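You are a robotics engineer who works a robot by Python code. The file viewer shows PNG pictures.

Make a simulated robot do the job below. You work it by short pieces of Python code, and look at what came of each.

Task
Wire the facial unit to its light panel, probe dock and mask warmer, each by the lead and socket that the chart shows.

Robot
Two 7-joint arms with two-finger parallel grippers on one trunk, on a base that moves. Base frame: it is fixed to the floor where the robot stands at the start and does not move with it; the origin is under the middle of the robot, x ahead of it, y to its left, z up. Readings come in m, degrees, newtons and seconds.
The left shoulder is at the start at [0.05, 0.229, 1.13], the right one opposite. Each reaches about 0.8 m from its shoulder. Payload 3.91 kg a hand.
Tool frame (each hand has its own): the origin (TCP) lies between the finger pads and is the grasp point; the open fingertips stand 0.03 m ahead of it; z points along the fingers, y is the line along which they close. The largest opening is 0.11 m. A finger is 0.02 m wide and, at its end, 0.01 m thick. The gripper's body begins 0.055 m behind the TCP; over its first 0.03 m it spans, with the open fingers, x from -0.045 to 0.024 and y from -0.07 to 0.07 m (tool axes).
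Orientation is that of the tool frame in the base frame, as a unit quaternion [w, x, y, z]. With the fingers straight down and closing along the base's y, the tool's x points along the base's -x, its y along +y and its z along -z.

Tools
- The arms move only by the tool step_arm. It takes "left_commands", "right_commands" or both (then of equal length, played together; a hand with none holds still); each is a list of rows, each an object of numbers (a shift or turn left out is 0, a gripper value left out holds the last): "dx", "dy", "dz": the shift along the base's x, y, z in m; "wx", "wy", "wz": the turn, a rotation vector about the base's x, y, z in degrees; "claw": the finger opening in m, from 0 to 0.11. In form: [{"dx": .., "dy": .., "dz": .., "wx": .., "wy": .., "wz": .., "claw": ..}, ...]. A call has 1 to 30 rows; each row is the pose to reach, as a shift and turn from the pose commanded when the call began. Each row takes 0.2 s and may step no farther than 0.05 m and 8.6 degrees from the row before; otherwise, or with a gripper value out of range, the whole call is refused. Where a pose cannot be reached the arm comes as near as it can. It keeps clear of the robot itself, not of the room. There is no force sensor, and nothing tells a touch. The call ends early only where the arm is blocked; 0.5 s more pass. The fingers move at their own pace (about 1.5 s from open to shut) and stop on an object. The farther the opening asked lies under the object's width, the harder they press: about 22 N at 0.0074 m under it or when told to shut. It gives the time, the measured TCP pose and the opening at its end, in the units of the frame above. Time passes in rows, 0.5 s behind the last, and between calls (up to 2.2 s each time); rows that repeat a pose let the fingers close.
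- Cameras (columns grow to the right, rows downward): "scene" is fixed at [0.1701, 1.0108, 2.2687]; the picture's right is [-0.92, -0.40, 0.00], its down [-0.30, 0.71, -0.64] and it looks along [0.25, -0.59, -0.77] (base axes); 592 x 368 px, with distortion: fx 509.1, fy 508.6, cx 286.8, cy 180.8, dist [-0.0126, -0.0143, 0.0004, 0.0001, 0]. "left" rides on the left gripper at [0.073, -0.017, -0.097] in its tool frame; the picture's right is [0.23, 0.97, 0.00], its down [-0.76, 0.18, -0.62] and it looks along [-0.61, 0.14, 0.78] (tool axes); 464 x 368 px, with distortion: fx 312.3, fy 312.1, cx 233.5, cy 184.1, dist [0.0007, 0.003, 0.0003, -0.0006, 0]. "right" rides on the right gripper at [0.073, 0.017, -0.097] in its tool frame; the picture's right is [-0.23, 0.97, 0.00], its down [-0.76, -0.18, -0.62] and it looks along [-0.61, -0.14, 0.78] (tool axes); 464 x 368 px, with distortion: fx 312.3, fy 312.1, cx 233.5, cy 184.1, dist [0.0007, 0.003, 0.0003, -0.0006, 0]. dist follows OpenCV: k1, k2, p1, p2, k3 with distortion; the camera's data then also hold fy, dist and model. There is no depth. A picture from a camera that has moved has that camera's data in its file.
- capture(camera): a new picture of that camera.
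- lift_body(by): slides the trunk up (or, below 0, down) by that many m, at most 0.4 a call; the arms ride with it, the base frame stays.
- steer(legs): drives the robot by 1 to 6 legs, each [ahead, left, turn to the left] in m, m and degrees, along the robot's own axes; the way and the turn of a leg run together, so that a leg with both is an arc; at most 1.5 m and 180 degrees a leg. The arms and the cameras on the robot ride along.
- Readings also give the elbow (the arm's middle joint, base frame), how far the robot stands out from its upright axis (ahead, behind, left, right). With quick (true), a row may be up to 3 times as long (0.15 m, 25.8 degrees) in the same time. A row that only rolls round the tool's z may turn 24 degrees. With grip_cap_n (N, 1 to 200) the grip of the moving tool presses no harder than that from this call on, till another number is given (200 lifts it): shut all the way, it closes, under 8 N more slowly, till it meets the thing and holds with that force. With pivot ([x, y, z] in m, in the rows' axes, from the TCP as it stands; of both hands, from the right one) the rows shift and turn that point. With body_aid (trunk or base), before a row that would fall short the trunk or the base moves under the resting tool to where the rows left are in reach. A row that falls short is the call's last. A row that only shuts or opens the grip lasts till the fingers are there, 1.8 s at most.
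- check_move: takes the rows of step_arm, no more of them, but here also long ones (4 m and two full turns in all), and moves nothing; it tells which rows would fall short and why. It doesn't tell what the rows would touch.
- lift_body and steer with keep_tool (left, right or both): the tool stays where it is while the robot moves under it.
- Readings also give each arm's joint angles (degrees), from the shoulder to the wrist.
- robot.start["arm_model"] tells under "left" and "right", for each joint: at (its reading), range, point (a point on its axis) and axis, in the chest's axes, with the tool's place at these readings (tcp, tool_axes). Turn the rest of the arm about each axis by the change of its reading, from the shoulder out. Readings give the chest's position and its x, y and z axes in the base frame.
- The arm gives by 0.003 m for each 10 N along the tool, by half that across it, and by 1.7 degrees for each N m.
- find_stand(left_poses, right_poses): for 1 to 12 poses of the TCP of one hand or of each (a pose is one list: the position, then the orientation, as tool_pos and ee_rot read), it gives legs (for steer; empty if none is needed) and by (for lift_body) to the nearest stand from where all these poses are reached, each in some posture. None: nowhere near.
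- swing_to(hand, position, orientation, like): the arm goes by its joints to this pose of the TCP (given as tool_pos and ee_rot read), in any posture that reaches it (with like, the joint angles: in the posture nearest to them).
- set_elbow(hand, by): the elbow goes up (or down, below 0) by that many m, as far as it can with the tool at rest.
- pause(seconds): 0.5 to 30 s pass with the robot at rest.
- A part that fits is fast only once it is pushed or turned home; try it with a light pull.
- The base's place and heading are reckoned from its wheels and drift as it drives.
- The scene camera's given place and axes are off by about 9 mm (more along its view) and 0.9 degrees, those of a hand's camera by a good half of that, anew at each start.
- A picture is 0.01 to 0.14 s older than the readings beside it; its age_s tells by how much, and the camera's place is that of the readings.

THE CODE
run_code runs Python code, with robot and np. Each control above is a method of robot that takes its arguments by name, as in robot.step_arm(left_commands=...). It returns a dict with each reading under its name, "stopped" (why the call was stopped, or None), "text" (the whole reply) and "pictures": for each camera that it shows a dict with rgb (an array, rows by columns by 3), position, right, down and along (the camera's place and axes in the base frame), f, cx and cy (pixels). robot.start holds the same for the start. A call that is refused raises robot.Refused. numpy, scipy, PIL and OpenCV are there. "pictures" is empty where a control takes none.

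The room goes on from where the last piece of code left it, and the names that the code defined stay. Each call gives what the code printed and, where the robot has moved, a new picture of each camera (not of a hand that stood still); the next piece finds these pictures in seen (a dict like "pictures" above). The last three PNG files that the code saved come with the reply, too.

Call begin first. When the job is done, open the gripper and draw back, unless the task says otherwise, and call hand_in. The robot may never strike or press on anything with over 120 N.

Request:
begin()

```text
The code runs in /workdir/runs/start0.
clock: 0.0
left_tool_pos: [0.3891, 0.1473, 1.1379]
left_ee_rot: [0.001, 0.0, 1.0, 0.0]
left_finger_gap: 0.1099
left_joint angles: [108.3, 38.8, -75.2, 105.6, -68.0, 110.5, -107.2]
left_elbow: [0.2869, 0.408, 1.211]
right_tool_pos: [0.3914, -0.1417, 1.1887]
right_ee_rot: [0.0, 0.0, 1.0, 0.0]
right_finger_gap: 0.1097
right_joint angles: [114.2, 34.7, -74.1, 97.5, -64.0, 115.2, -108.4]
right_elbow: [0.2869, -0.3886, 1.2414]
trunk travel left (down, up): [-0.35, 0.153]
robot x, y, heading: [-0.0031, 0.0002, -0.1]
stands out: [0.437, 0.295, 0.473, 0.457]
chest position: [0.0001, -0.0005, 1.1297]
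chest axes: [[1.0, 0.0, 0.0], [0.0, 1.0, 0.0], [0.0, 0.0, 1.0]]
at 0 s; pictures: scene, right, left
```

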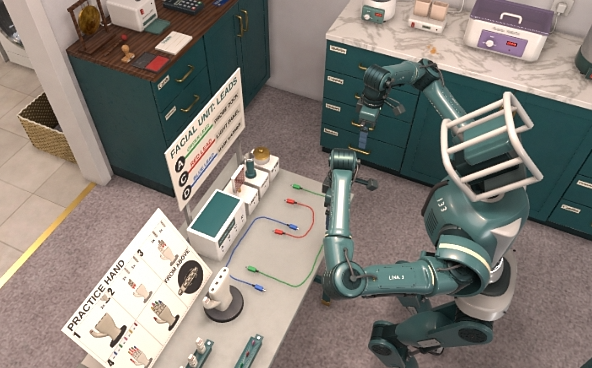

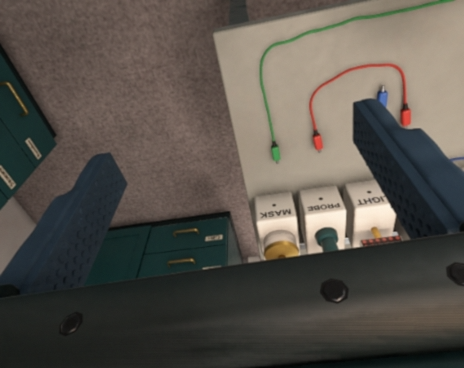

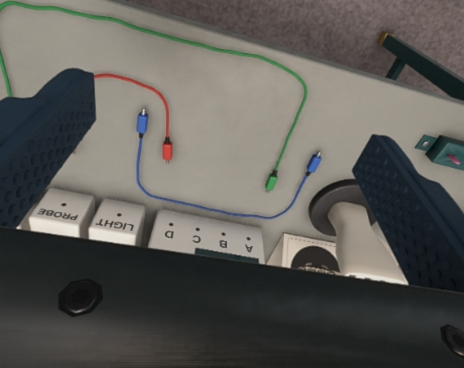

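```python
from PIL import Image
import cv2
s=robot.start
print([k for k in s.keys()])
P=s['pictures']
for k,p in P.items():
    print(k,{a:b for a,b in p.items() if a!='rgb'})
im=Image.fromarray(P['scene']['rgb'])
im.crop((140,50,340,320)).resize((1000,1350),Image.LANCZOS).save('a.png')
Image.fromarray(P['left']['rgb']).rotate(180).resize((1392,1104),Image.LANCZOS).save('b.png')
Image.fromarray(P['right']['rgb']).rotate(180).resize((1392,1104),Image.LANCZOS).save('c.png')
print(s['arm_model'])
```

```text
['stopped', 'text', 'clock', 'left_tool_pos', 'left_ee_rot', 'left_finger_gap', 'left_joint angles', 'left_elbow', 'right_tool_pos', 'right_ee_rot', 'right_finger_gap', 'right_joint angles', 'right_elbow', 'trunk travel left (down, up)', 'robot x, y, heading', 'stands out', 'chest position', 'chest axes', 'pictures', 'arm_model']
scene {'position': array([0.1701, 1.0108, 2.2687]), 'right': array([-0.9184, -0.3957,  0.    ]), 'down': array([-0.3041,  0.7057, -0.6399]), 'along': array([ 0.2533, -0.5877, -0.7684]), 'f': 509.1, 'cx': 286.8, 'cy': 180.8, 'fy': 508.6, 'dist': array([-0.0126, -0.0143,  0.0004,  0.0001,  0.    ]), 'model': 'radial', 'age_s': 0.086}
right {'position': array([ 0.3196, -0.1254,  1.2871]), 'right': array([2.276e-01, 9.738e-01, 1.000e-04]), 'down': array([ 0.7606, -0.1777,  0.6244]), 'along': array([ 0.608 , -0.1421, -0.7811]), 'f': 312.3, 'cx': 233.5, 'cy': 184.1, 'fy': 312.1, 'dist': array([ 0.0007,  0.003 ,  0.0003, -0.0006,  0.    ]), 'model': 'radial', 'age_s': 0.08}
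left {'position': array([0.3173, 0.1312, 1.2338]), 'right': array([-0.2281,  0.9736, -0.0015]), 'down': array([0.7598, 0.179 , 0.625 ]), 'along': array([ 0.6089,  0.1413, -0.7807]), 'f': 312.3, 'cx': 233.5, 'cy': 184.1, 'fy': 312.1, 'dist': array([ 0.0007,  0.003 ,  0.0003, -0.0006,  0.    ]), 'model': 'radial', 'age_s': 0.092}
{'left': {'at': [108.28, 38.77, -75.2, 105.63, -67.96, 110.49, -107.17], 'range': [[-66.0, 170.0], [-23.0, 147.0], [-147.0, 147.0], [2.0, 144.0], [-164.0, 164.0], [-115.0, 115.0], [-172.0, 172.0]], 'point': [[0.05, 0.1646, 0.0], [0.05, 0.229, 0.0], [0.1188, 0.2872, 0.0227], [0.2894, 0.4081, 0.0844], [0.3329, 0.3302, 0.1251], [0.3894, 0.1477, 0.1967], [0.3895, 0.1477, 0.1417]], 'axis': [[0.0, -1.0, 0.0], [-0.3136, 0.0, 0.9495], [-0.7403, -0.6263, -0.2445], [0.4551, -0.1991, -0.8679], [-0.2771, 0.8946, -0.3506], [0.9552, 0.2961, 0.0006], [-0.0008, 0.0004, 1.0]], 'slides': [False, False, False, False, False, False, False], 'tcp': [0.3896, 0.1476, 0.0067], 'tool_axes': [[-1.0, -0.0009, -0.0008], [-0.0009, 1.0, -0.0004], [0.0008, -0.0004, -1.0]]}, 'right': {'at': [114.19, 34.73, -74.14, 97.54, -64.03, 115.16, -108.39], 'range': [[-66.0, 170.0], [-23.0, 147.0], [-147.0, 147.0], [2.0, 144.0], [-164.0, 164.0], [-115.0, 115.0], [-172.0, 172.0]], 'point': [[0.05, -0.1646, 0.0], [0.05, -0.229, 0.0], [0.1197, -0.282, 0.0313], [0.2902, -0.3898, 0.1139], [0.3335, -0.3166, 0.1627], [0.3919, -0.1415, 0.2495], [0.3919, -0.1414, 0.1945]], 'axis': [[0.0, -1.0, 0.0], [0.4098, 0.0, -0.9122], [0.7497, -0.5697, 0.3368], [-0.5362, -0.2246, 0.8136], [0.2861, 0.8585, 0.4256], [-0.9487, 0.3161, 0.0003], [-0.0001, 0.0005, -1.0]], 'slides': [False, False, False, False, False, False, False], 'tcp': [0.3919, -0.1414, 0.0595], 'tool_axes': [[-1.0, 0.0006, 0.0001], [0.0006, 1.0,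 0.0005], [-0.0001, 0.0005, -1.0]]}}
at 0 s; pictures: a.png, b.png, c.png
```

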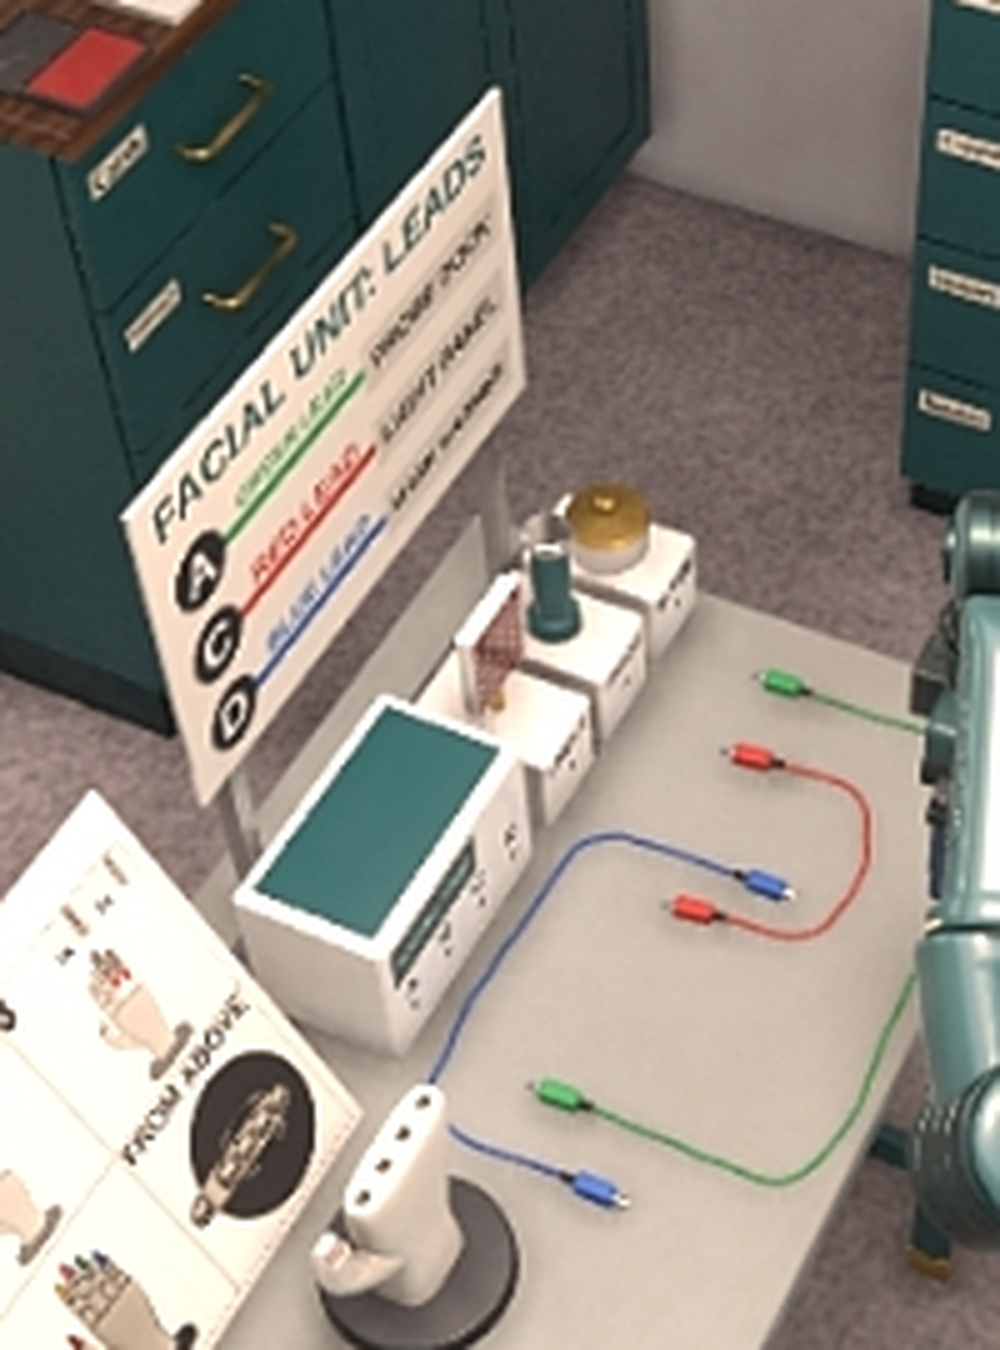

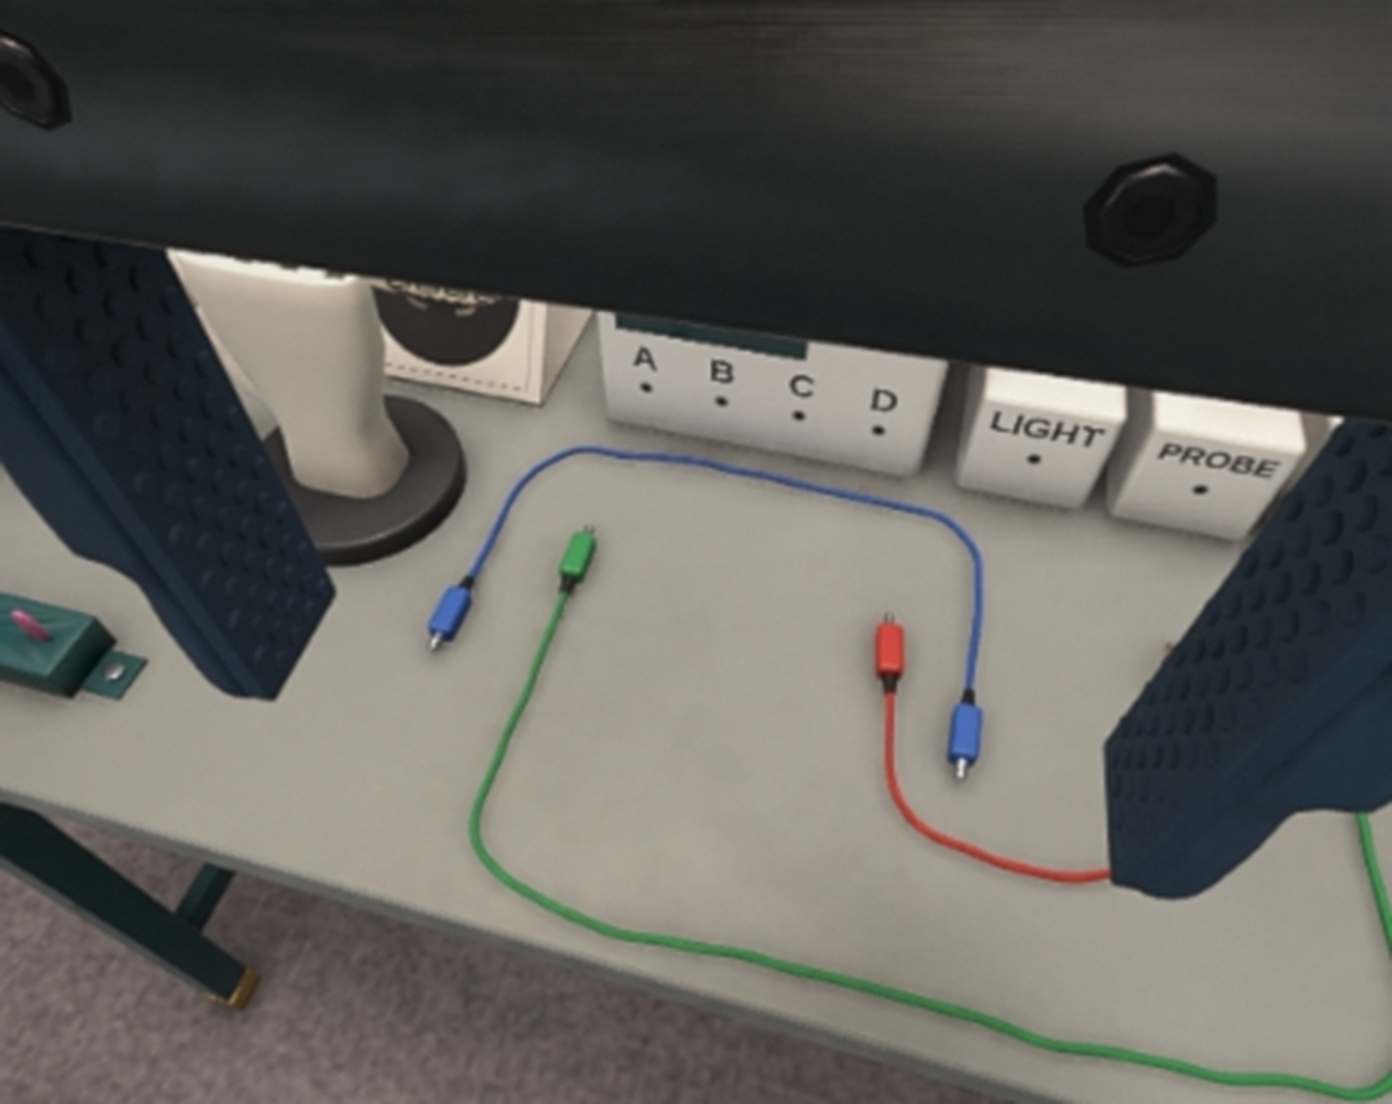

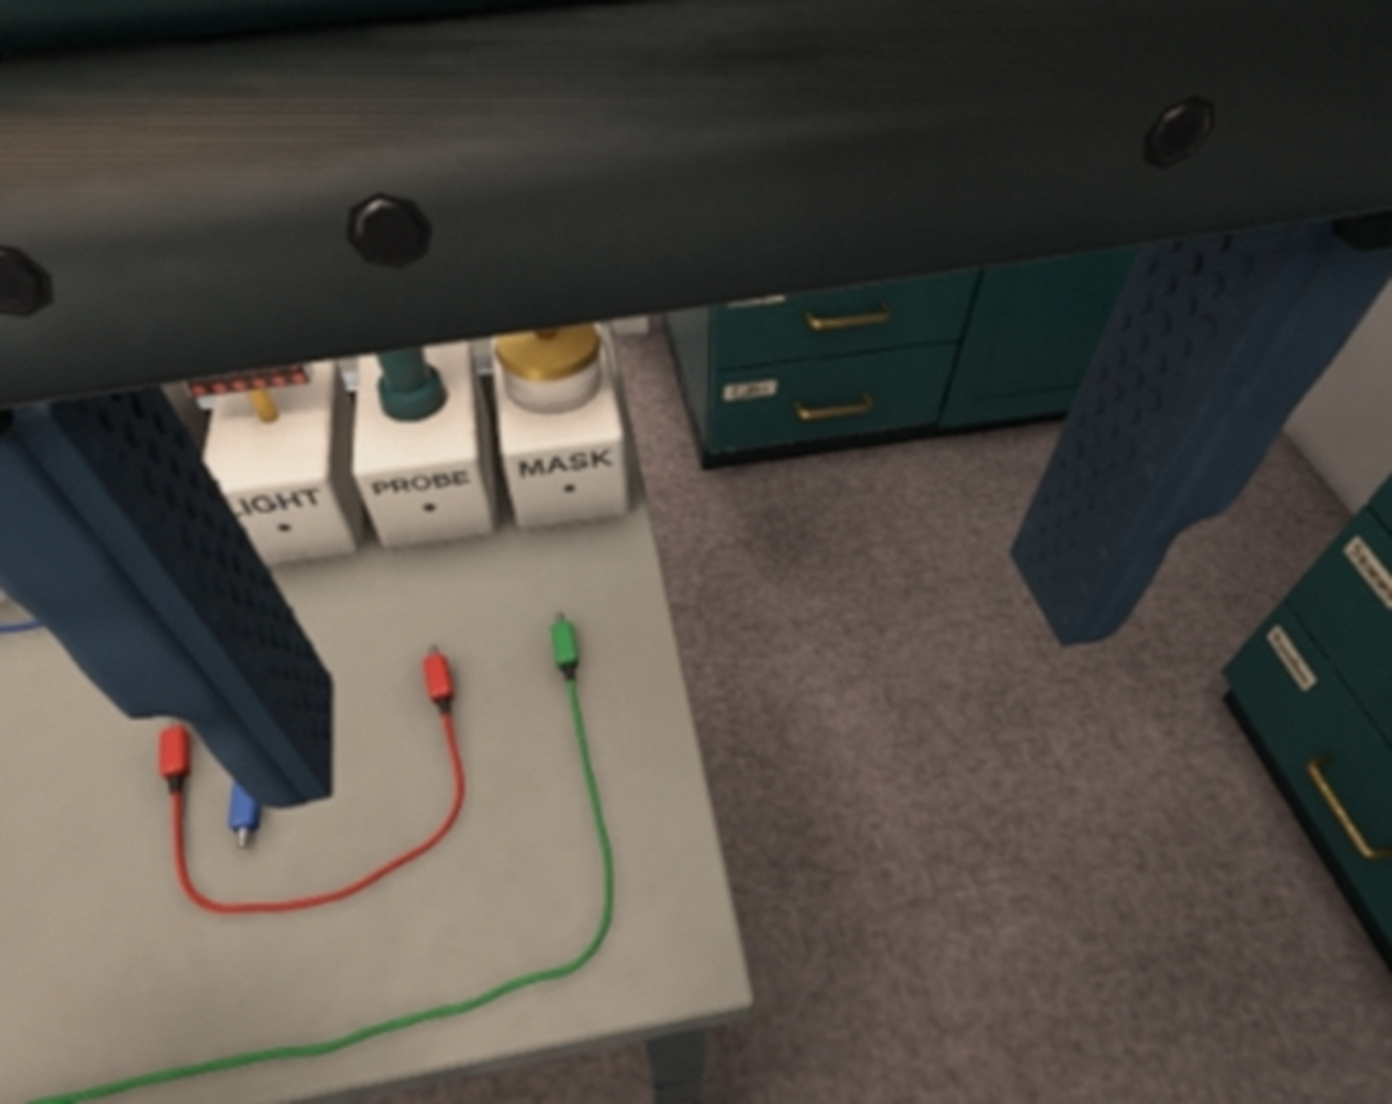

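```python
from scipy.spatial.transform import Rotation as Rot
np.set_printoptions(precision=4,suppress=True,linewidth=150)
def KD(p): return np.array([[p['f'],0,p['cx']],[0,p['fy'],p['cy']],[0,0,1.]]),np.array(p['dist'],float)
def Rc(p): return np.array([p['right'],p['down'],p['along']],float).T
def ray(p,uv):
    K,D=KD(p); n=cv2.undistortPoints(np.array([[uv]],float),K,D)[0,0]
    d=Rc(p)@np.array([n[0],n[1],1]); return np.array(p['position'],float),d/np.linalg.norm(d)
def proj(p,X):
    K,D=KD(p); X=np.atleast_2d(X); c=(X-p['position'])@Rc(p)
    return cv2.projectPoints(c.reshape(-1,1,3),np.zeros(3),np.zeros(3),K,D)[0].reshape(-1,2)
def tri(obs):
    A=np.zeros((3,3));b=np.zeros(3);rs=[ray(p,uv) for p,uv in obs]
    for o,d in rs:
        M=np.eye(3)-np.outer(d,d);A+=M;b+=M@o
    X=np.linalg.solve(A,b)
    return X,[round(float(np.linalg.norm(np.cross(X-o,d))),4) for o,d in rs]
def onz(p,uv,z):
    o,d=ray(p,uv); return o+d*(z-o[2])/d[2]
def r3(x,y): return (463.5-x/3,367.5-y/3)
def sc(x,y): return (140+x/5-.5,50+y/5-.5)
L,R_,S=P['left'],P['right'],P['scene']
print('LIGHT',tri([(L,r3(1034,459)),(R_,r3(284,527))]))
print('PROBE',tri([(L,r3(1200,490)),(R_,r3(429,507))]))
print('red1',tri([(L,r3(889,650)),(R_,r3(174,750))]),tri([(L,r3(889,650)),(R_,r3(174,750)),(S,sc(694,909))]))
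print('bluetip',tri([(L,r3(961,776)),(R_,r3(243,845))]))
print('red2',tri([(R_,r3(438,676)),(S,sc(752,757))]))
print('green2',tri([(R_,r3(564,642)),(S,sc(781,684))]))
print('green1',tri([(L,r3(578,555)),(S,sc(560,1094))]))
print('blue1',tri([(L,r3(450,612)),(S,sc(596,1189))]))
print('blue2',tri([(L,r3(965,732)),(S,sc(766,885))]))
print('A',tri([(L,r3(646,387)),(S,sc(415,1005))]))
print('D',tri([(L,r3(878,430)),(S,sc(513,855))]))
print('MASK',tri([(R_,r3(569,488)),(S,sc(678,602))]))
```

```text
LIGHT (array([0.7211, 0.0276, 0.859 ]), [0.0031, 0.0031])
PROBE (array([ 0.7132, -0.058 ,  0.8634]), [0.0032, 0.0032])
red1 (array([0.601 , 0.0907, 0.8263]), [0.0054, 0.0054]) (array([0.6045, 0.0982, 0.8067]), [0.0098, 0.0128, 0.0181])
bluetip (array([0.5376, 0.0512, 0.828 ]), [0.0054, 0.0054])
red2 (array([ 0.6214, -0.0404,  0.7997]), [0.0157, 0.0157])
green2 (array([ 0.6293, -0.1157,  0.7972]), [0.0164, 0.0164])
green1 (array([0.6202, 0.2739, 0.8068]), [0.0105, 0.0105])
blue1 (array([0.5677, 0.3293, 0.8066]), [0.0086, 0.0086])
blue2 (array([0.5676, 0.0499, 0.785 ]), [0.0129, 0.0129])
A (array([0.7283, 0.264 , 0.8405]), [0.0136, 0.0136])
D (array([0.7244, 0.1243, 0.8377]), [0.0162, 0.0162])
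MASK (array([ 0.7189, -0.1338,  0.835 ]), [0.0176, 0.0176])
at 0 s; pictures: none, as the robot has not moved
```

```python
for z in (0.80,0.82):
    print(z,onz(L,r3(0,795),z),onz(L,r3(1100,1085),z),onz(R_,r3(750,1000),z),onz(R_,r3(640,500),z))
im.resize((1776,1104),Image.LANCZOS).save('a.png')
def Q(R):
    q=R.as_quat(); return [q[3],q[0],q[1],q[2]]
def Rq(q): return Rot.from_quat([q[1],q[2],q[3],q[0]])
R0=Rq([0,0,1,0])
def ori(tilt=0,yaw=0,roll=0):
    # tilt>0: fingers point forward-down ; yaw about base z
    return Rot.from_euler('z',yaw,degrees=True)*Rot.from_euler('x',roll,degrees=True)*Rot.from_euler('y',-tilt,degrees=True)*R0
print(ori(30).as_matrix())
for t in (0,20,30,40):
    r=robot.find_stand(left_poses=[[0.70,0.26,0.87]+Q(ori(t)),[0.70,0.12,0.87]+Q(ori(t))],right_poses=[[0.70,0.03,0.87]+Q(ori(t)),[0.70,-0.135,0.87]+Q(ori(t))])
    print(t,r['text'])
```

```text
0.8 [0.4285 0.5036 0.8   ] [ 0.4223 -0.0161  0.8   ] [ 0.4224 -0.179   0.8   ] [ 0.7502 -0.1903  0.8   ]
0.82 [0.4233 0.4865 0.82  ] [ 0.4174 -0.0093  0.82  ] [ 0.4181 -0.1768  0.82  ] [ 0.7325 -0.1877  0.82  ]
[[-0.866  0.     0.5  ]
 [ 0.     1.     0.   ]
 [-0.5    0.    -0.866]]
0 legs: [[0.225, 0.15, 0.0]]
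by: 0.0
20 legs: [[0.15, 0.075, 0.0]]
by: 0.0
30 legs: [[0.15, 0.075, 0.0]]
by: 0.0
40 legs: [[0.075, 0.075, 0.0]]
by: -0.1
at 0 s; pictures: scene, a.png
```

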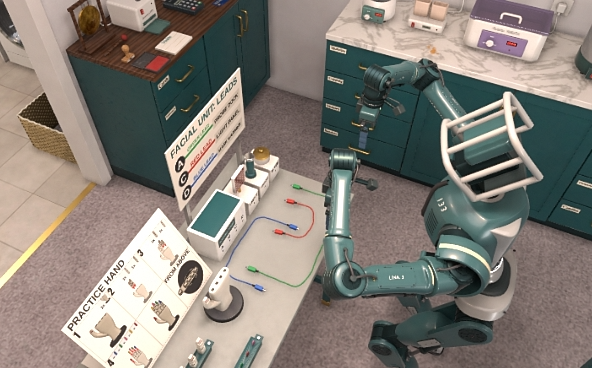

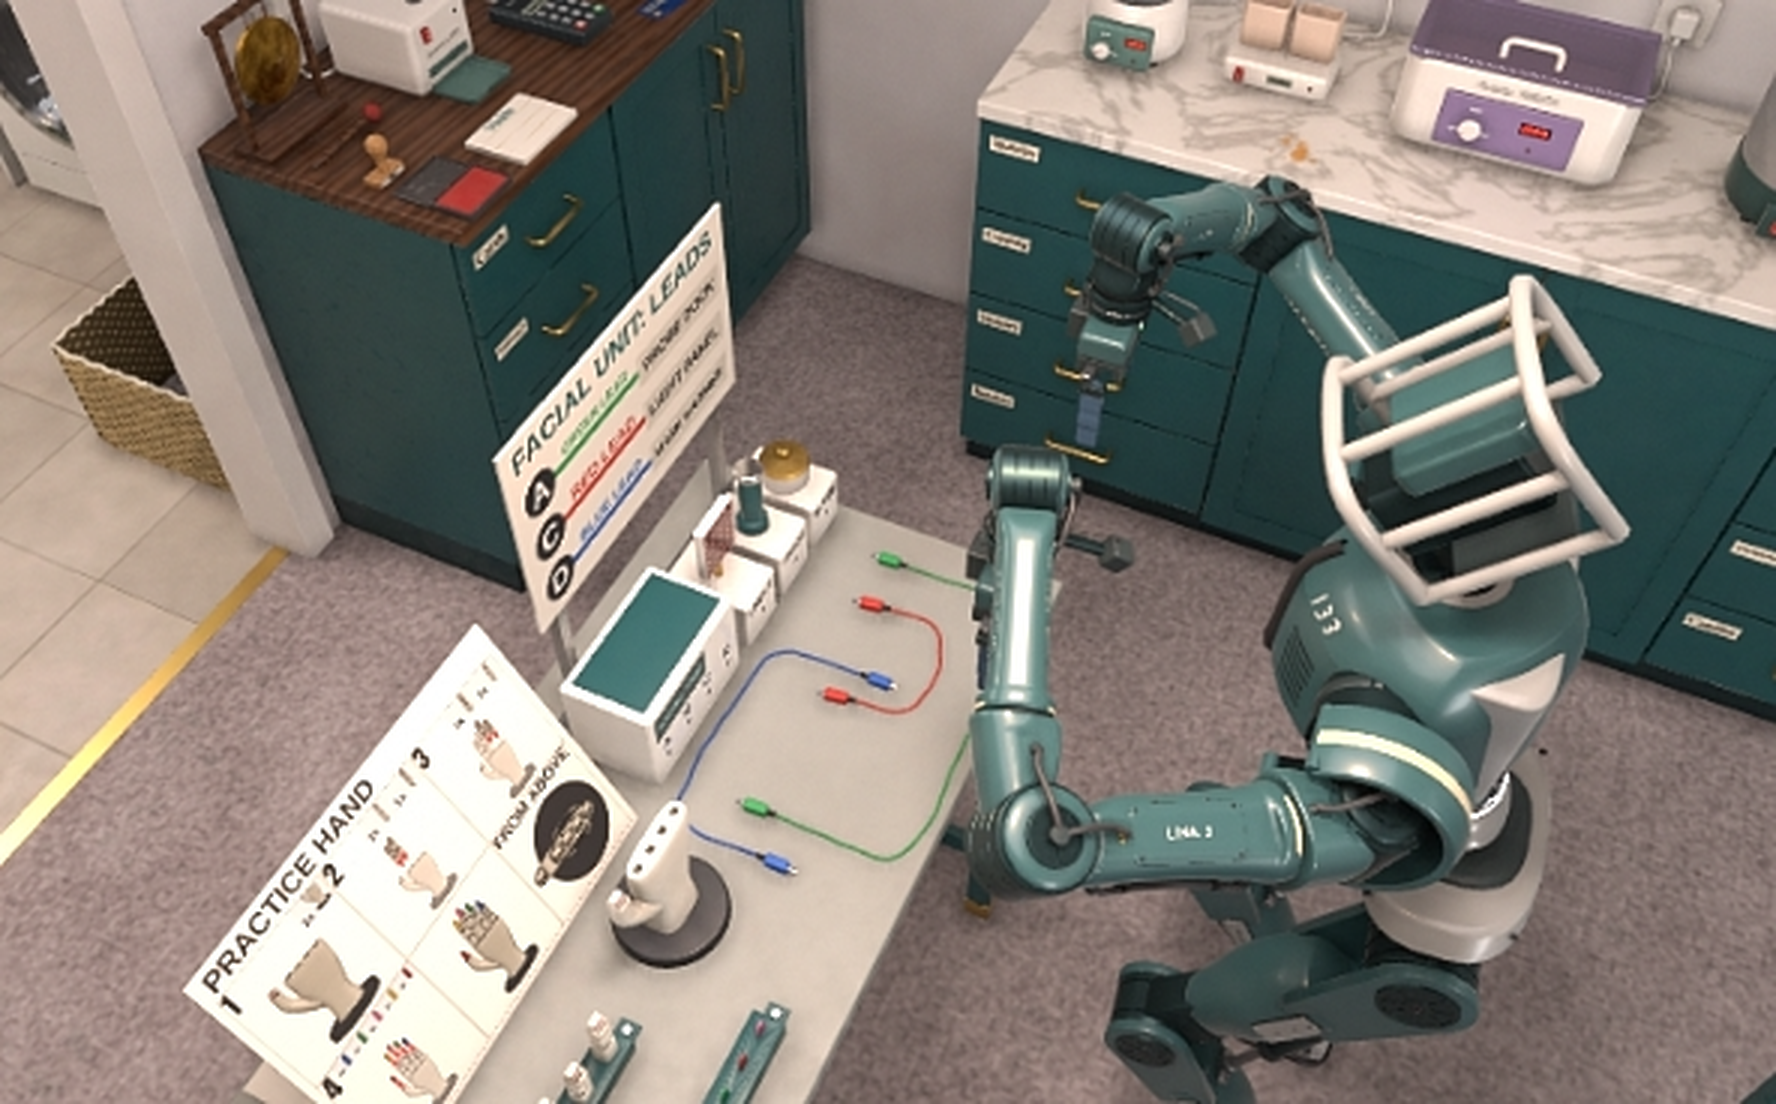

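```python
def ony(p,uv,y):
    o,d=ray(p,uv); return o+d*(y-o[1])/d[1]
def onx(p,uv,x):
    o,d=ray(p,uv); return o+d*(x-o[0])/d[0]
for y in (0.1,0.15,0.2): print(ony(S,(1108/3,1020/3),y), ony(S,(1195/3,900/3),-y), ony(S,(1275/3,580/3),y-0.15))
print(onz(S,(978/3,912/3),0.0), onz(L,r3(235,995),0.0), onx(R_,r3(675,1060),0.44), onz(S,(810/3,1100/3),0.81),onz(S,(965/3,790/3),0.81))
print(s['text'])
```

```text
[0.1889 0.1    0.2198] [ 0.1276 -0.1     0.2639] [ 0.1643 -0.05    1.0415]
[0.1878 0.15   0.3323] [ 0.1257 -0.15    0.1736] [0.1645 0.     1.0993]
[0.1868 0.2    0.4448] [ 0.1237 -0.2     0.0834] [0.1648 0.05   1.1572]
[ 0.4375 -0.0877  0.    ] [0.4741 0.7368 0.    ] [ 0.44   -0.1434  0.6038] [0.4209 0.5506 0.81  ] [0.4059 0.1742 0.81  ]
clock: 0.0
left_tool_pos: [0.3891, 0.1473, 1.1379]
left_ee_rot: [0.001, 0.0, 1.0, 0.0]
left_finger_gap: 0.1099
left_joint angles: [108.3, 38.8, -75.2, 105.6, -68.0, 110.5, -107.2]
left_elbow: [0.2869, 0.408, 1.211]
right_tool_pos: [0.3914, -0.1417, 1.1887]
right_ee_rot: [0.0, 0.0, 1.0, 0.0]
right_finger_gap: 0.1097
right_joint angles: [114.2, 34.7, -74.1, 97.5, -64.0, 115.2, -108.4]
right_elbow: [0.2869, -0.3886, 1.2414]
trunk travel left (down, up): [-0.35, 0.153]
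robot x, y, heading: [-0.0031, 0.0002, -0.1]
stands out: [0.437, 0.295, 0.473, 0.457]
chest position: [0.0001, -0.0005, 1.1297]
chest axes: [[1.0, 0.0, 0.0], [0.0, 1.0, 0.0], [0.0, 0.0, 1.0]]
at 0 s; pictures: none, as the robot has not moved
```

```python
r=robot.steer(legs=[[0.15,0.07,0]])
print(r['text'])
```

```text
clock: 1.7
left_tool_pos: [0.5375, 0.2178, 1.1364]
left_ee_rot: [0.001, 0.0, 1.0, 0.0]
left_finger_gap: 0.1099
left_joint angles: [108.3, 38.8, -75.2, 105.6, -68.0, 110.5, -107.2]
left_elbow: [0.4374, 0.4801, 1.2132]
right_tool_pos: [0.5387, -0.0699, 1.1898]
right_ee_rot: [0.0, 0.0, 1.0, 0.0]
right_finger_gap: 0.1097
right_joint angles: [114.2, 34.7, -74.1, 97.5, -64.0, 115.2, -108.4]
right_elbow: [0.4344, -0.3196, 1.2443]
trunk travel left (down, up): [-0.35, 0.153]
robot x, y, heading: [0.1436, 0.0693, -0.0]
stands out: [0.437, 0.295, 0.474, 0.457]
chest position: [0.1477, 0.0718, 1.13]
chest axes: [[1.0, -0.0002, -0.0004], [0.0002, 1.0, -0.0001], [0.0004, 0.0001, 1.0]]
at 2 s; pictures: scene, right, left
```

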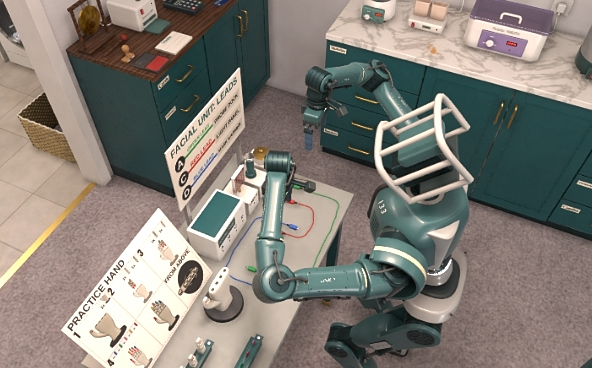

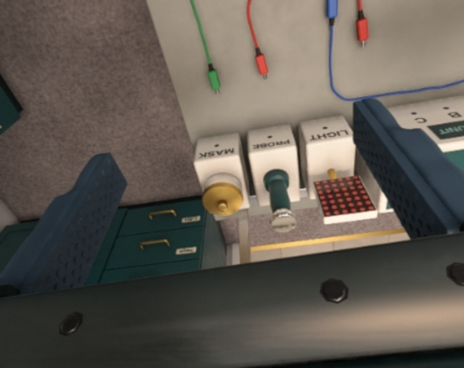

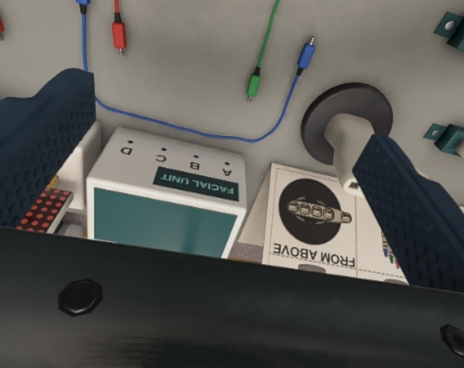

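```python
AM=s['arm_model']
def fk(h,rd):
    m=AM[h]; q=np.array(rd[h+'_joint angles'])-np.array(m['at'])
    T=np.eye(4)
    for i in range(7):
        Rm=Rot.from_rotvec(np.array(m['axis'][i])/np.linalg.norm(m['axis'][i])*np.radians(q[i])).as_matrix(); p=np.array(m['point'][i])
        Ti=np.eye(4);Ti[:3,:3]=Rm;Ti[:3,3]=p-Rm@p; T=T@Ti
    pos=T[:3,:3]@np.array(m['tcp'])+T[:3,3]; Rm=T[:3,:3]@np.array(m['tool_axes']).T
    C=np.array(rd['chest axes']).T
    return np.array(rd['chest position'])+C@pos, Rot.from_matrix(C@Rm)
last=r
CMD={h:[fk(h,r)[0],R0] for h in('left','right')}
print(CMD['left'][0],CMD['right'][0])
LOG=[]
def rows_for(h,wps,step=0.03,astep=6.0,hold=0):
    p0,Ra=CMD[h]; rows=[]; pp,Rp=p0,Ra
    for (p,Rb) in wps:
        p=np.array(p,float); rv=(Rb*Rp.inv()).as_rotvec()
        n=max(1,int(np.ceil(np.linalg.norm(p-pp)/step-1e-6)),int(np.ceil(np.degrees(np.linalg.norm(rv))/astep-1e-6)))
        for i in range(1,n+1):
            rows.append((pp+(p-pp)*i/n,Rot.from_rotvec(rv*i/n)*Rp))
        pp,Rp=p,Rb
    rows+= [rows[-1]]*hold
    return rows
def enc(h,rows,claw=None):
    p0,Ra=CMD[h]; out=[]
    for p,Rb in rows:
        d=p-p0; w=np.degrees((Rb*Ra.inv()).as_rotvec())
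        o=dict(dx=float(d[0]),dy=float(d[1]),dz=float(d[2]),wx=float(w[0]),wy=float(w[1]),wz=float(w[2]))
        if claw is not None:o['claw']=float(claw)
        out.append(o)
    return out
def status(h,r):
    p=np.array(r[h+'_tool_pos']); Rm=Rq(r[h+'_ee_rot']); pf,Rf=fk(h,r)
    print(h,'cmd',CMD[h][0],'meas-cmd mm',np.round((p-CMD[h][0])*1e3,1),'fk-cmd',np.round((pf-CMD[h][0])*1e3,1),'rot',np.round(np.degrees((Rm*CMD[h][1].inv()).as_rotvec()),2),'gap',r[h+'_finger_gap'],'q',r[h+'_joint angles'],'elb',r[h+'_elbow'],'chz',r['chest position'][2],'STOP' if r['stopped'] else '',r['stopped'] or '')
def path(h,wps,claw=None,step=0.03,astep=6.0,hold=1,quiet=False,**kw):
    global last
    rows=rows_for(h,wps,step,astep,hold)
    while rows:
        ch,rows=rows[:30],rows[30:]
        r=robot.step_arm(**{h+'_commands':enc(h,ch,claw)},**kw); last=r
        CMD[h]=[ch[-1][0],ch[-1][1]]
        if r['stopped']:
            status(h,r); print(r['text']); CMD[h]=list(fk(h,r)); raise RuntimeError('stopped')
    if not quiet: status(h,r)
    LOG.append((h,CMD[h][0].copy(),CMD[h][1],{k:v for k,v in r.items() if k!='pictures'}))
    return r
def move(h,p,Rb=None,**kw): return path(h,[(p,Rb if Rb is not None else CMD[h][1])],**kw)
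def rel(h,d,**kw): return move(h,CMD[h][0]+np.array(d),**kw)
def check(h,wps):
    rows=[(np.array(p,float),Rb) for p,Rb in wps]
    r=robot.check_move(**{h+'_commands':enc(h,rows)}); print(r['text'])
SH={}
def snap(h,name):
    r=robot.capture(camera=h); p=dict(r['pictures'][h])
    if h!='scene':
        p['cmd']=(CMD[h][0].copy(),CMD[h][1]); p['rd']={k:v for k,v in last.items() if k!='pictures'}; p['hand']=h
    SH[name]=p; return p
def show(p,fn,box=None,k=3,rot=True):
    im=Image.fromarray(p['rgb'])
    if box: im=im.crop(box)
    im=im.resize((im.width*k,im.height*k),Image.BICUBIC)
    if rot: im=im.rotate(180)
    im.save(fn)
r=robot.capture(camera='left'); print(r.keys())
check('left',[([0.55,0.2,1.08],ori(30))])
move('left',[0.55,0.2,1.08],ori(30))
p=snap('left','L0'); show(p,'a.png')
```

```text
[0.5376 0.2196 1.1367] [ 0.5395 -0.0696  1.1897]
dict_keys(['stopped', 'text', 'taken', 'pictures'])
every row is in reach
left cmd [0.55 0.2  1.08] meas-cmd mm [-0.9 -1.4 -0.3] fk-cmd [-0.6 -0.7  0. ] rot [0.22 0.09 0.06] gap 0.1099 q [107.8, 42.6, -83.3, 129.0, -98.0, 94.4, -94.4] elb [0.4263, 0.4961, 1.2067] chz 1.1296
at 3 s; pictures: scene, left, a.png
```

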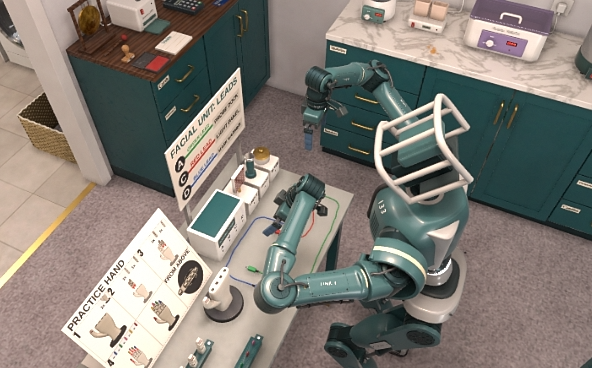

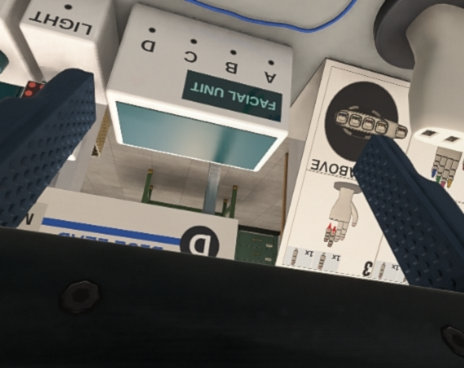

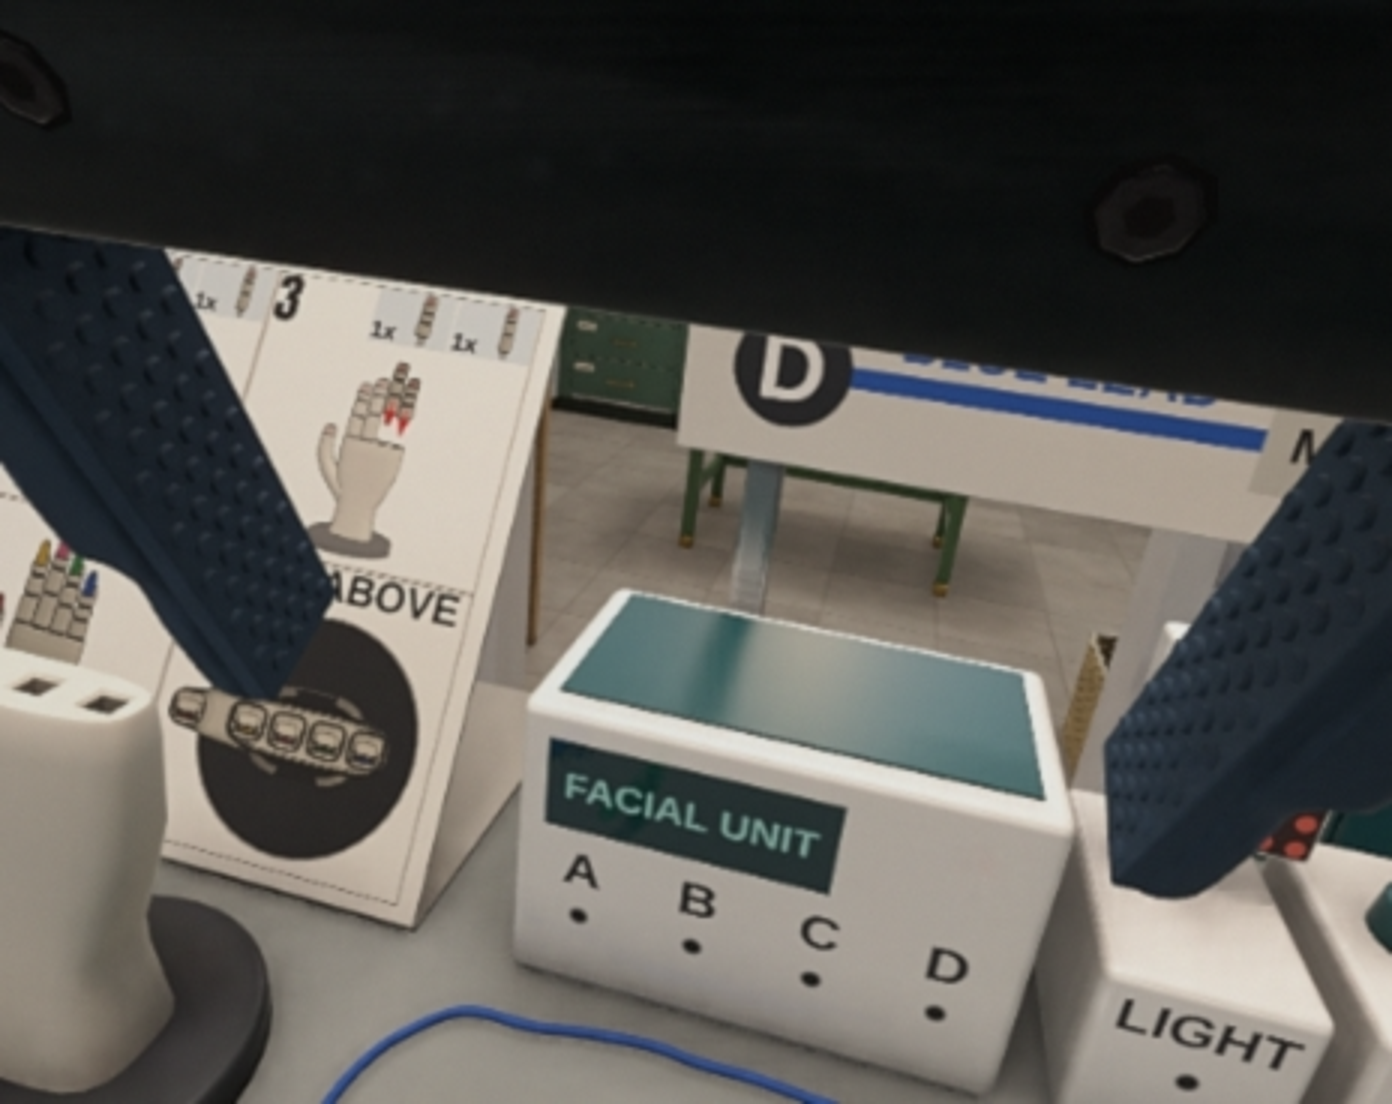

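```python
check('right',[([0.56,-0.03,1.17],ori(55,10))])
move('right',[0.56,-0.03,1.17],ori(55,10))
p=snap('right','R0'); show(p,'a.png')
```

```text
every row is in reach
right cmd [ 0.56 -0.03  1.17] meas-cmd mm [-0.3 -1.7  0.3] fk-cmd [-1.   0.4  0.1] rot [0.03 0.02 0.36] gap 0.1097 q [118.3, 43.5, -82.4, 134.0, -110.8, 86.8, -97.7] elb [0.4049, -0.3561, 1.2425] chz 1.1293
at 6 s; pictures: scene, right, a.png
```

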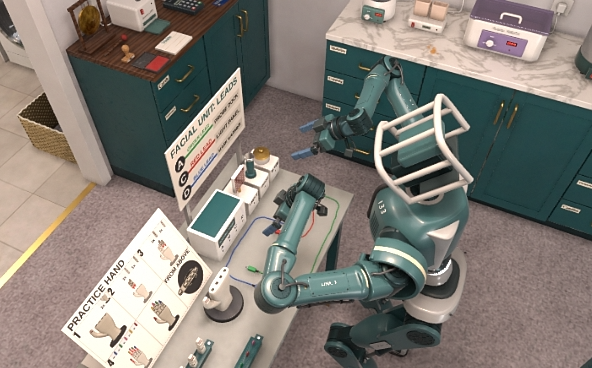

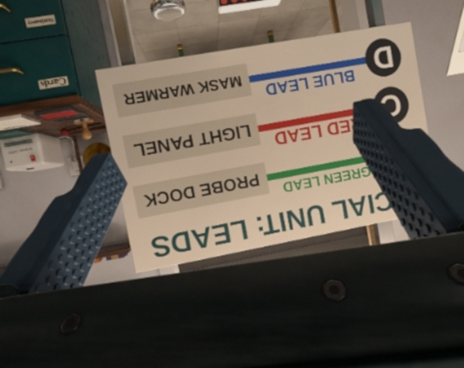

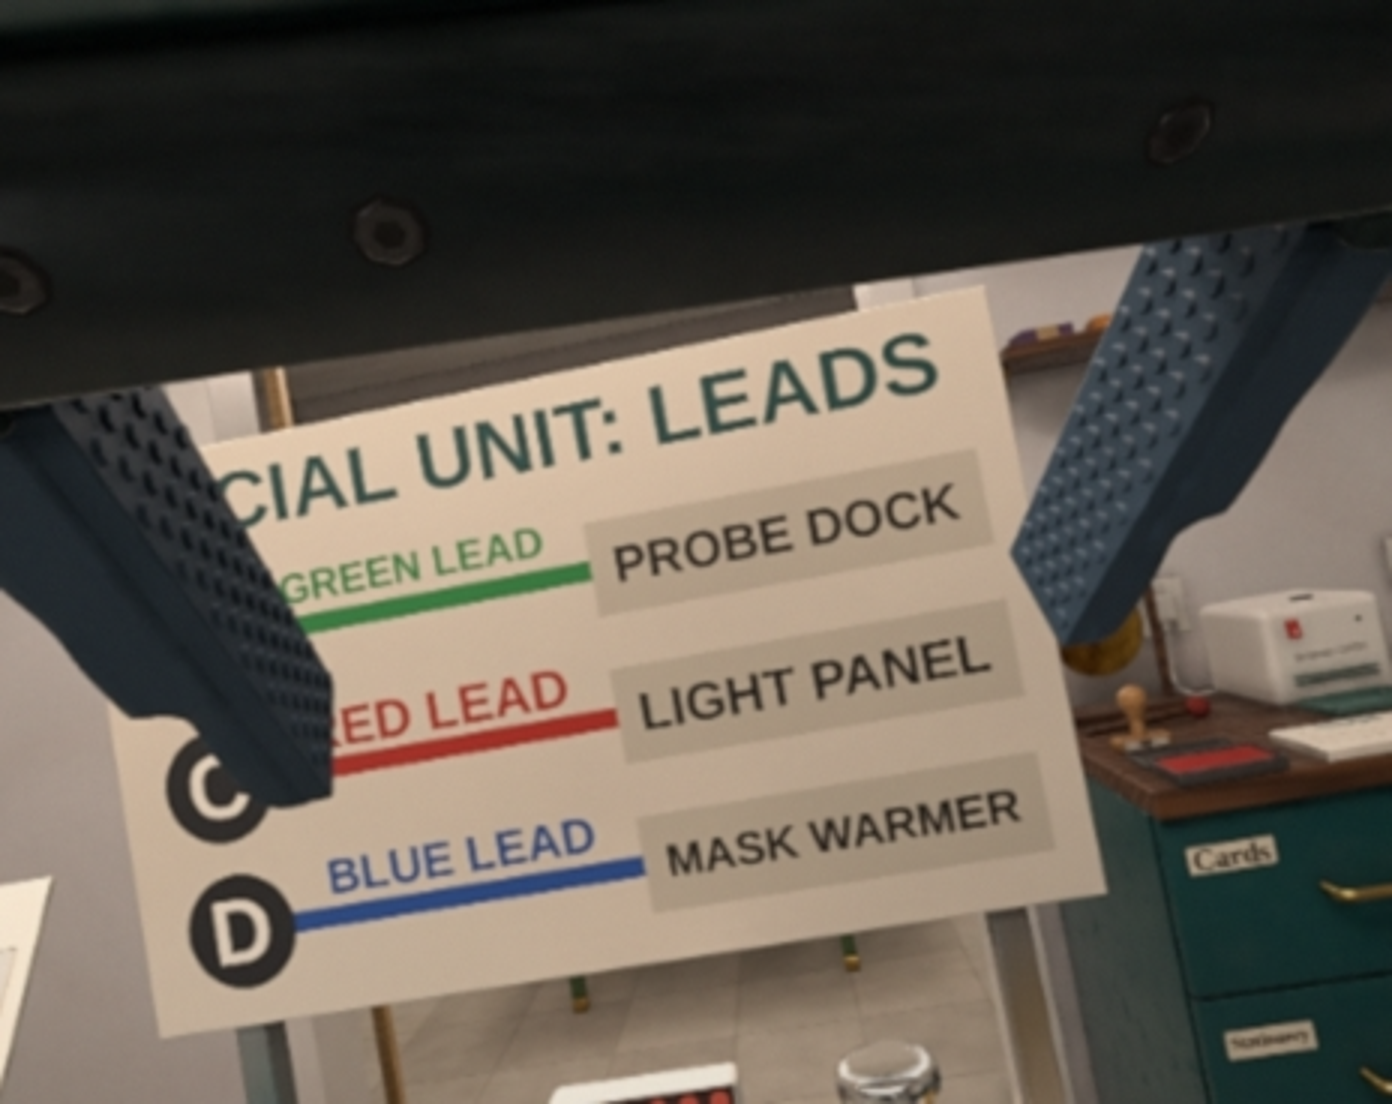

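```python
move('right',[0.52,-0.27,1.10],ori(10,0))
viewsL=[([0.55,0.18,1.00],ori(0,0)),([0.60,0.17,0.94],ori(0,0)),([0.60,0.17,0.92],ori(22,0)),([0.59,0.22,0.95],ori(10,-35)),([0.58,0.08,0.95],ori(10,25)),([0.58,0.05,0.95],ori(5,-15)),([0.56,0.12,0.98],ori(5,0,20)),([0.56,0.12,0.98],ori(5,0,-15))]
check('left',viewsL)
```

```text
right cmd [ 0.52 -0.27  1.1 ] meas-cmd mm [ 1.7 -3.2  0. ] fk-cmd [ 0.9 -1.6 -0.2] rot [-0.02  0.13  0.23] gap 0.1097 q [113.1, 76.5, -83.9, 117.7, -78.2, 105.1, -137.3] elb [0.2825, -0.4535, 1.1668] chz 1.1289  
every row is in reach
at 8 s; pictures: scene, right
```

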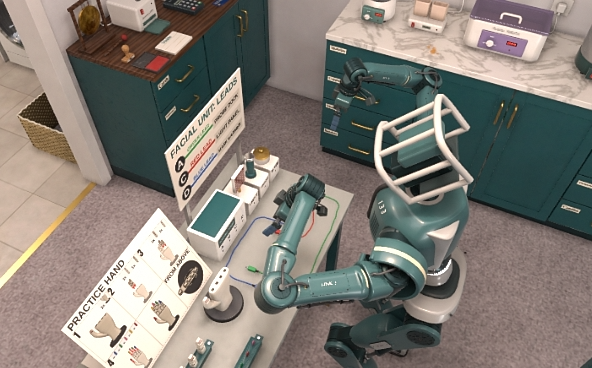

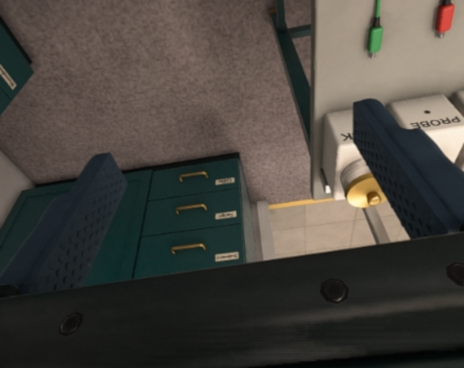

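```python
for i,(p_,R__) in enumerate(viewsL):
    move('left',p_,R__,hold=2); snap('left','Lc%d'%i)
def sheet(names,fn,cols=3,k=1.3):
    w,h=int(464*k),int(368*k); rows=(len(names)+cols-1)//cols
    im=Image.new('RGB',(w*cols,h*rows))
    for i,n in enumerate(names):
        im.paste(Image.fromarray(SH[n]['rgb']).rotate(180).resize((w,h),Image.BICUBIC),((i%cols)*w,(i//cols)*h))
    im.save(fn)
sheet(['Lc%d'%i for i in range(8)],'a.png')
```

```text
left cmd [0.55 0.18 1.  ] meas-cmd mm [-1.7 -0.7  1.5] fk-cmd [-1.2  0.4  0.4] rot [0.   0.11 0.  ] gap 0.1099 q [97.5, 35.8, -87.2, 111.4, -81.5, 94.4, -103.7] elb [0.4573, 0.4667, 1.1595] chz 1.1289  
left cmd [0.6  0.17 0.94] meas-cmd mm [-0.6 -1.1  0.1] fk-cmd [-0.8  0.2  0.1] rot [0. 0. 0.] gap 0.1099 q [91.2, 31.1, -91.4, 100.1, -89.1, 89.0, -110.9] elb [0.4734, 0.4417, 1.1344] chz 1.1294  
left cmd [0.6  0.17 0.92] meas-cmd mm [-0.4 -1.2 -0.1] fk-cmd [-0.8 -1.1  0.6] rot [-0.2   0.21 -0.16] gap 0.1099 q [92.0, 34.6, -98.5, 115.8, -113.6, 79.8, -95.3] elb [0.4645, 0.4606, 1.1336] chz 1.1296  
left cmd [0.59 0.22 0.95] meas-cmd mm [ 0.8 -2.2  0. ] fk-cmd [-0.9 -1.1 -0.1] rot [-0.24 -0.03  0.15] gap 0.1099 q [95.4, 45.4, -95.1, 112.9, -92.3, 78.8, -147.0] elb [0.428, 0.5059, 1.1473] chz 1.1296  
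left cmd [0.58 0.08 0.95] meas-cmd mm [-1.4 -0.5  0.2] fk-cmd [-1.6  0.2  0.1] rot [0.07 0.26 0.05] gap 0.1099 q [95.4, 15.1, -94.6, 100.0, -94.8, 89.4, -70.1] elb [0.5031, 0.3632, 1.1551] chz 1.1296  
left cmd [0.58 0.05 0.95] meas-cmd mm [-1.5 -2.1 -1.2] fk-cmd [-1.7 -1.3 -0.2] rot [-0.03  0.04  0.05] gap 0.1099 q [93.5, 12.5, -92.3, 95.1, -91.3, 86.2, -112.3] elb [0.5027, 0.346, 1.1475] chz 1.1296  
left cmd [0.56 0.12 0.98] meas-cmd mm [-1.1 -1.   1.3] fk-cmd [-1.7 -0.7 -0.3] rot [ 0.06 -0.33 -0.11] gap 0.1099 q [103.0, 12.7, -99.4, 99.8, -85.5, 101.2, -95.8] elb [0.4964, 0.351, 1.1988] chz 1.1313  
left cmd [0.56 0.12 0.98] meas-cmd mm [ 0.1 -0.9 -0.3] fk-cmd [-0.1 -0.5 -1.2] rot [-0.07 -0.1  -0.07] gap 0.1099 q [93.5, 34.4, -88.3, 112.8, -88.1, 76.5, -100.5] elb [0.4634, 0.4596, 1.1507] chz 1.1313
at 22 s; pictures: scene, left, a.png
```

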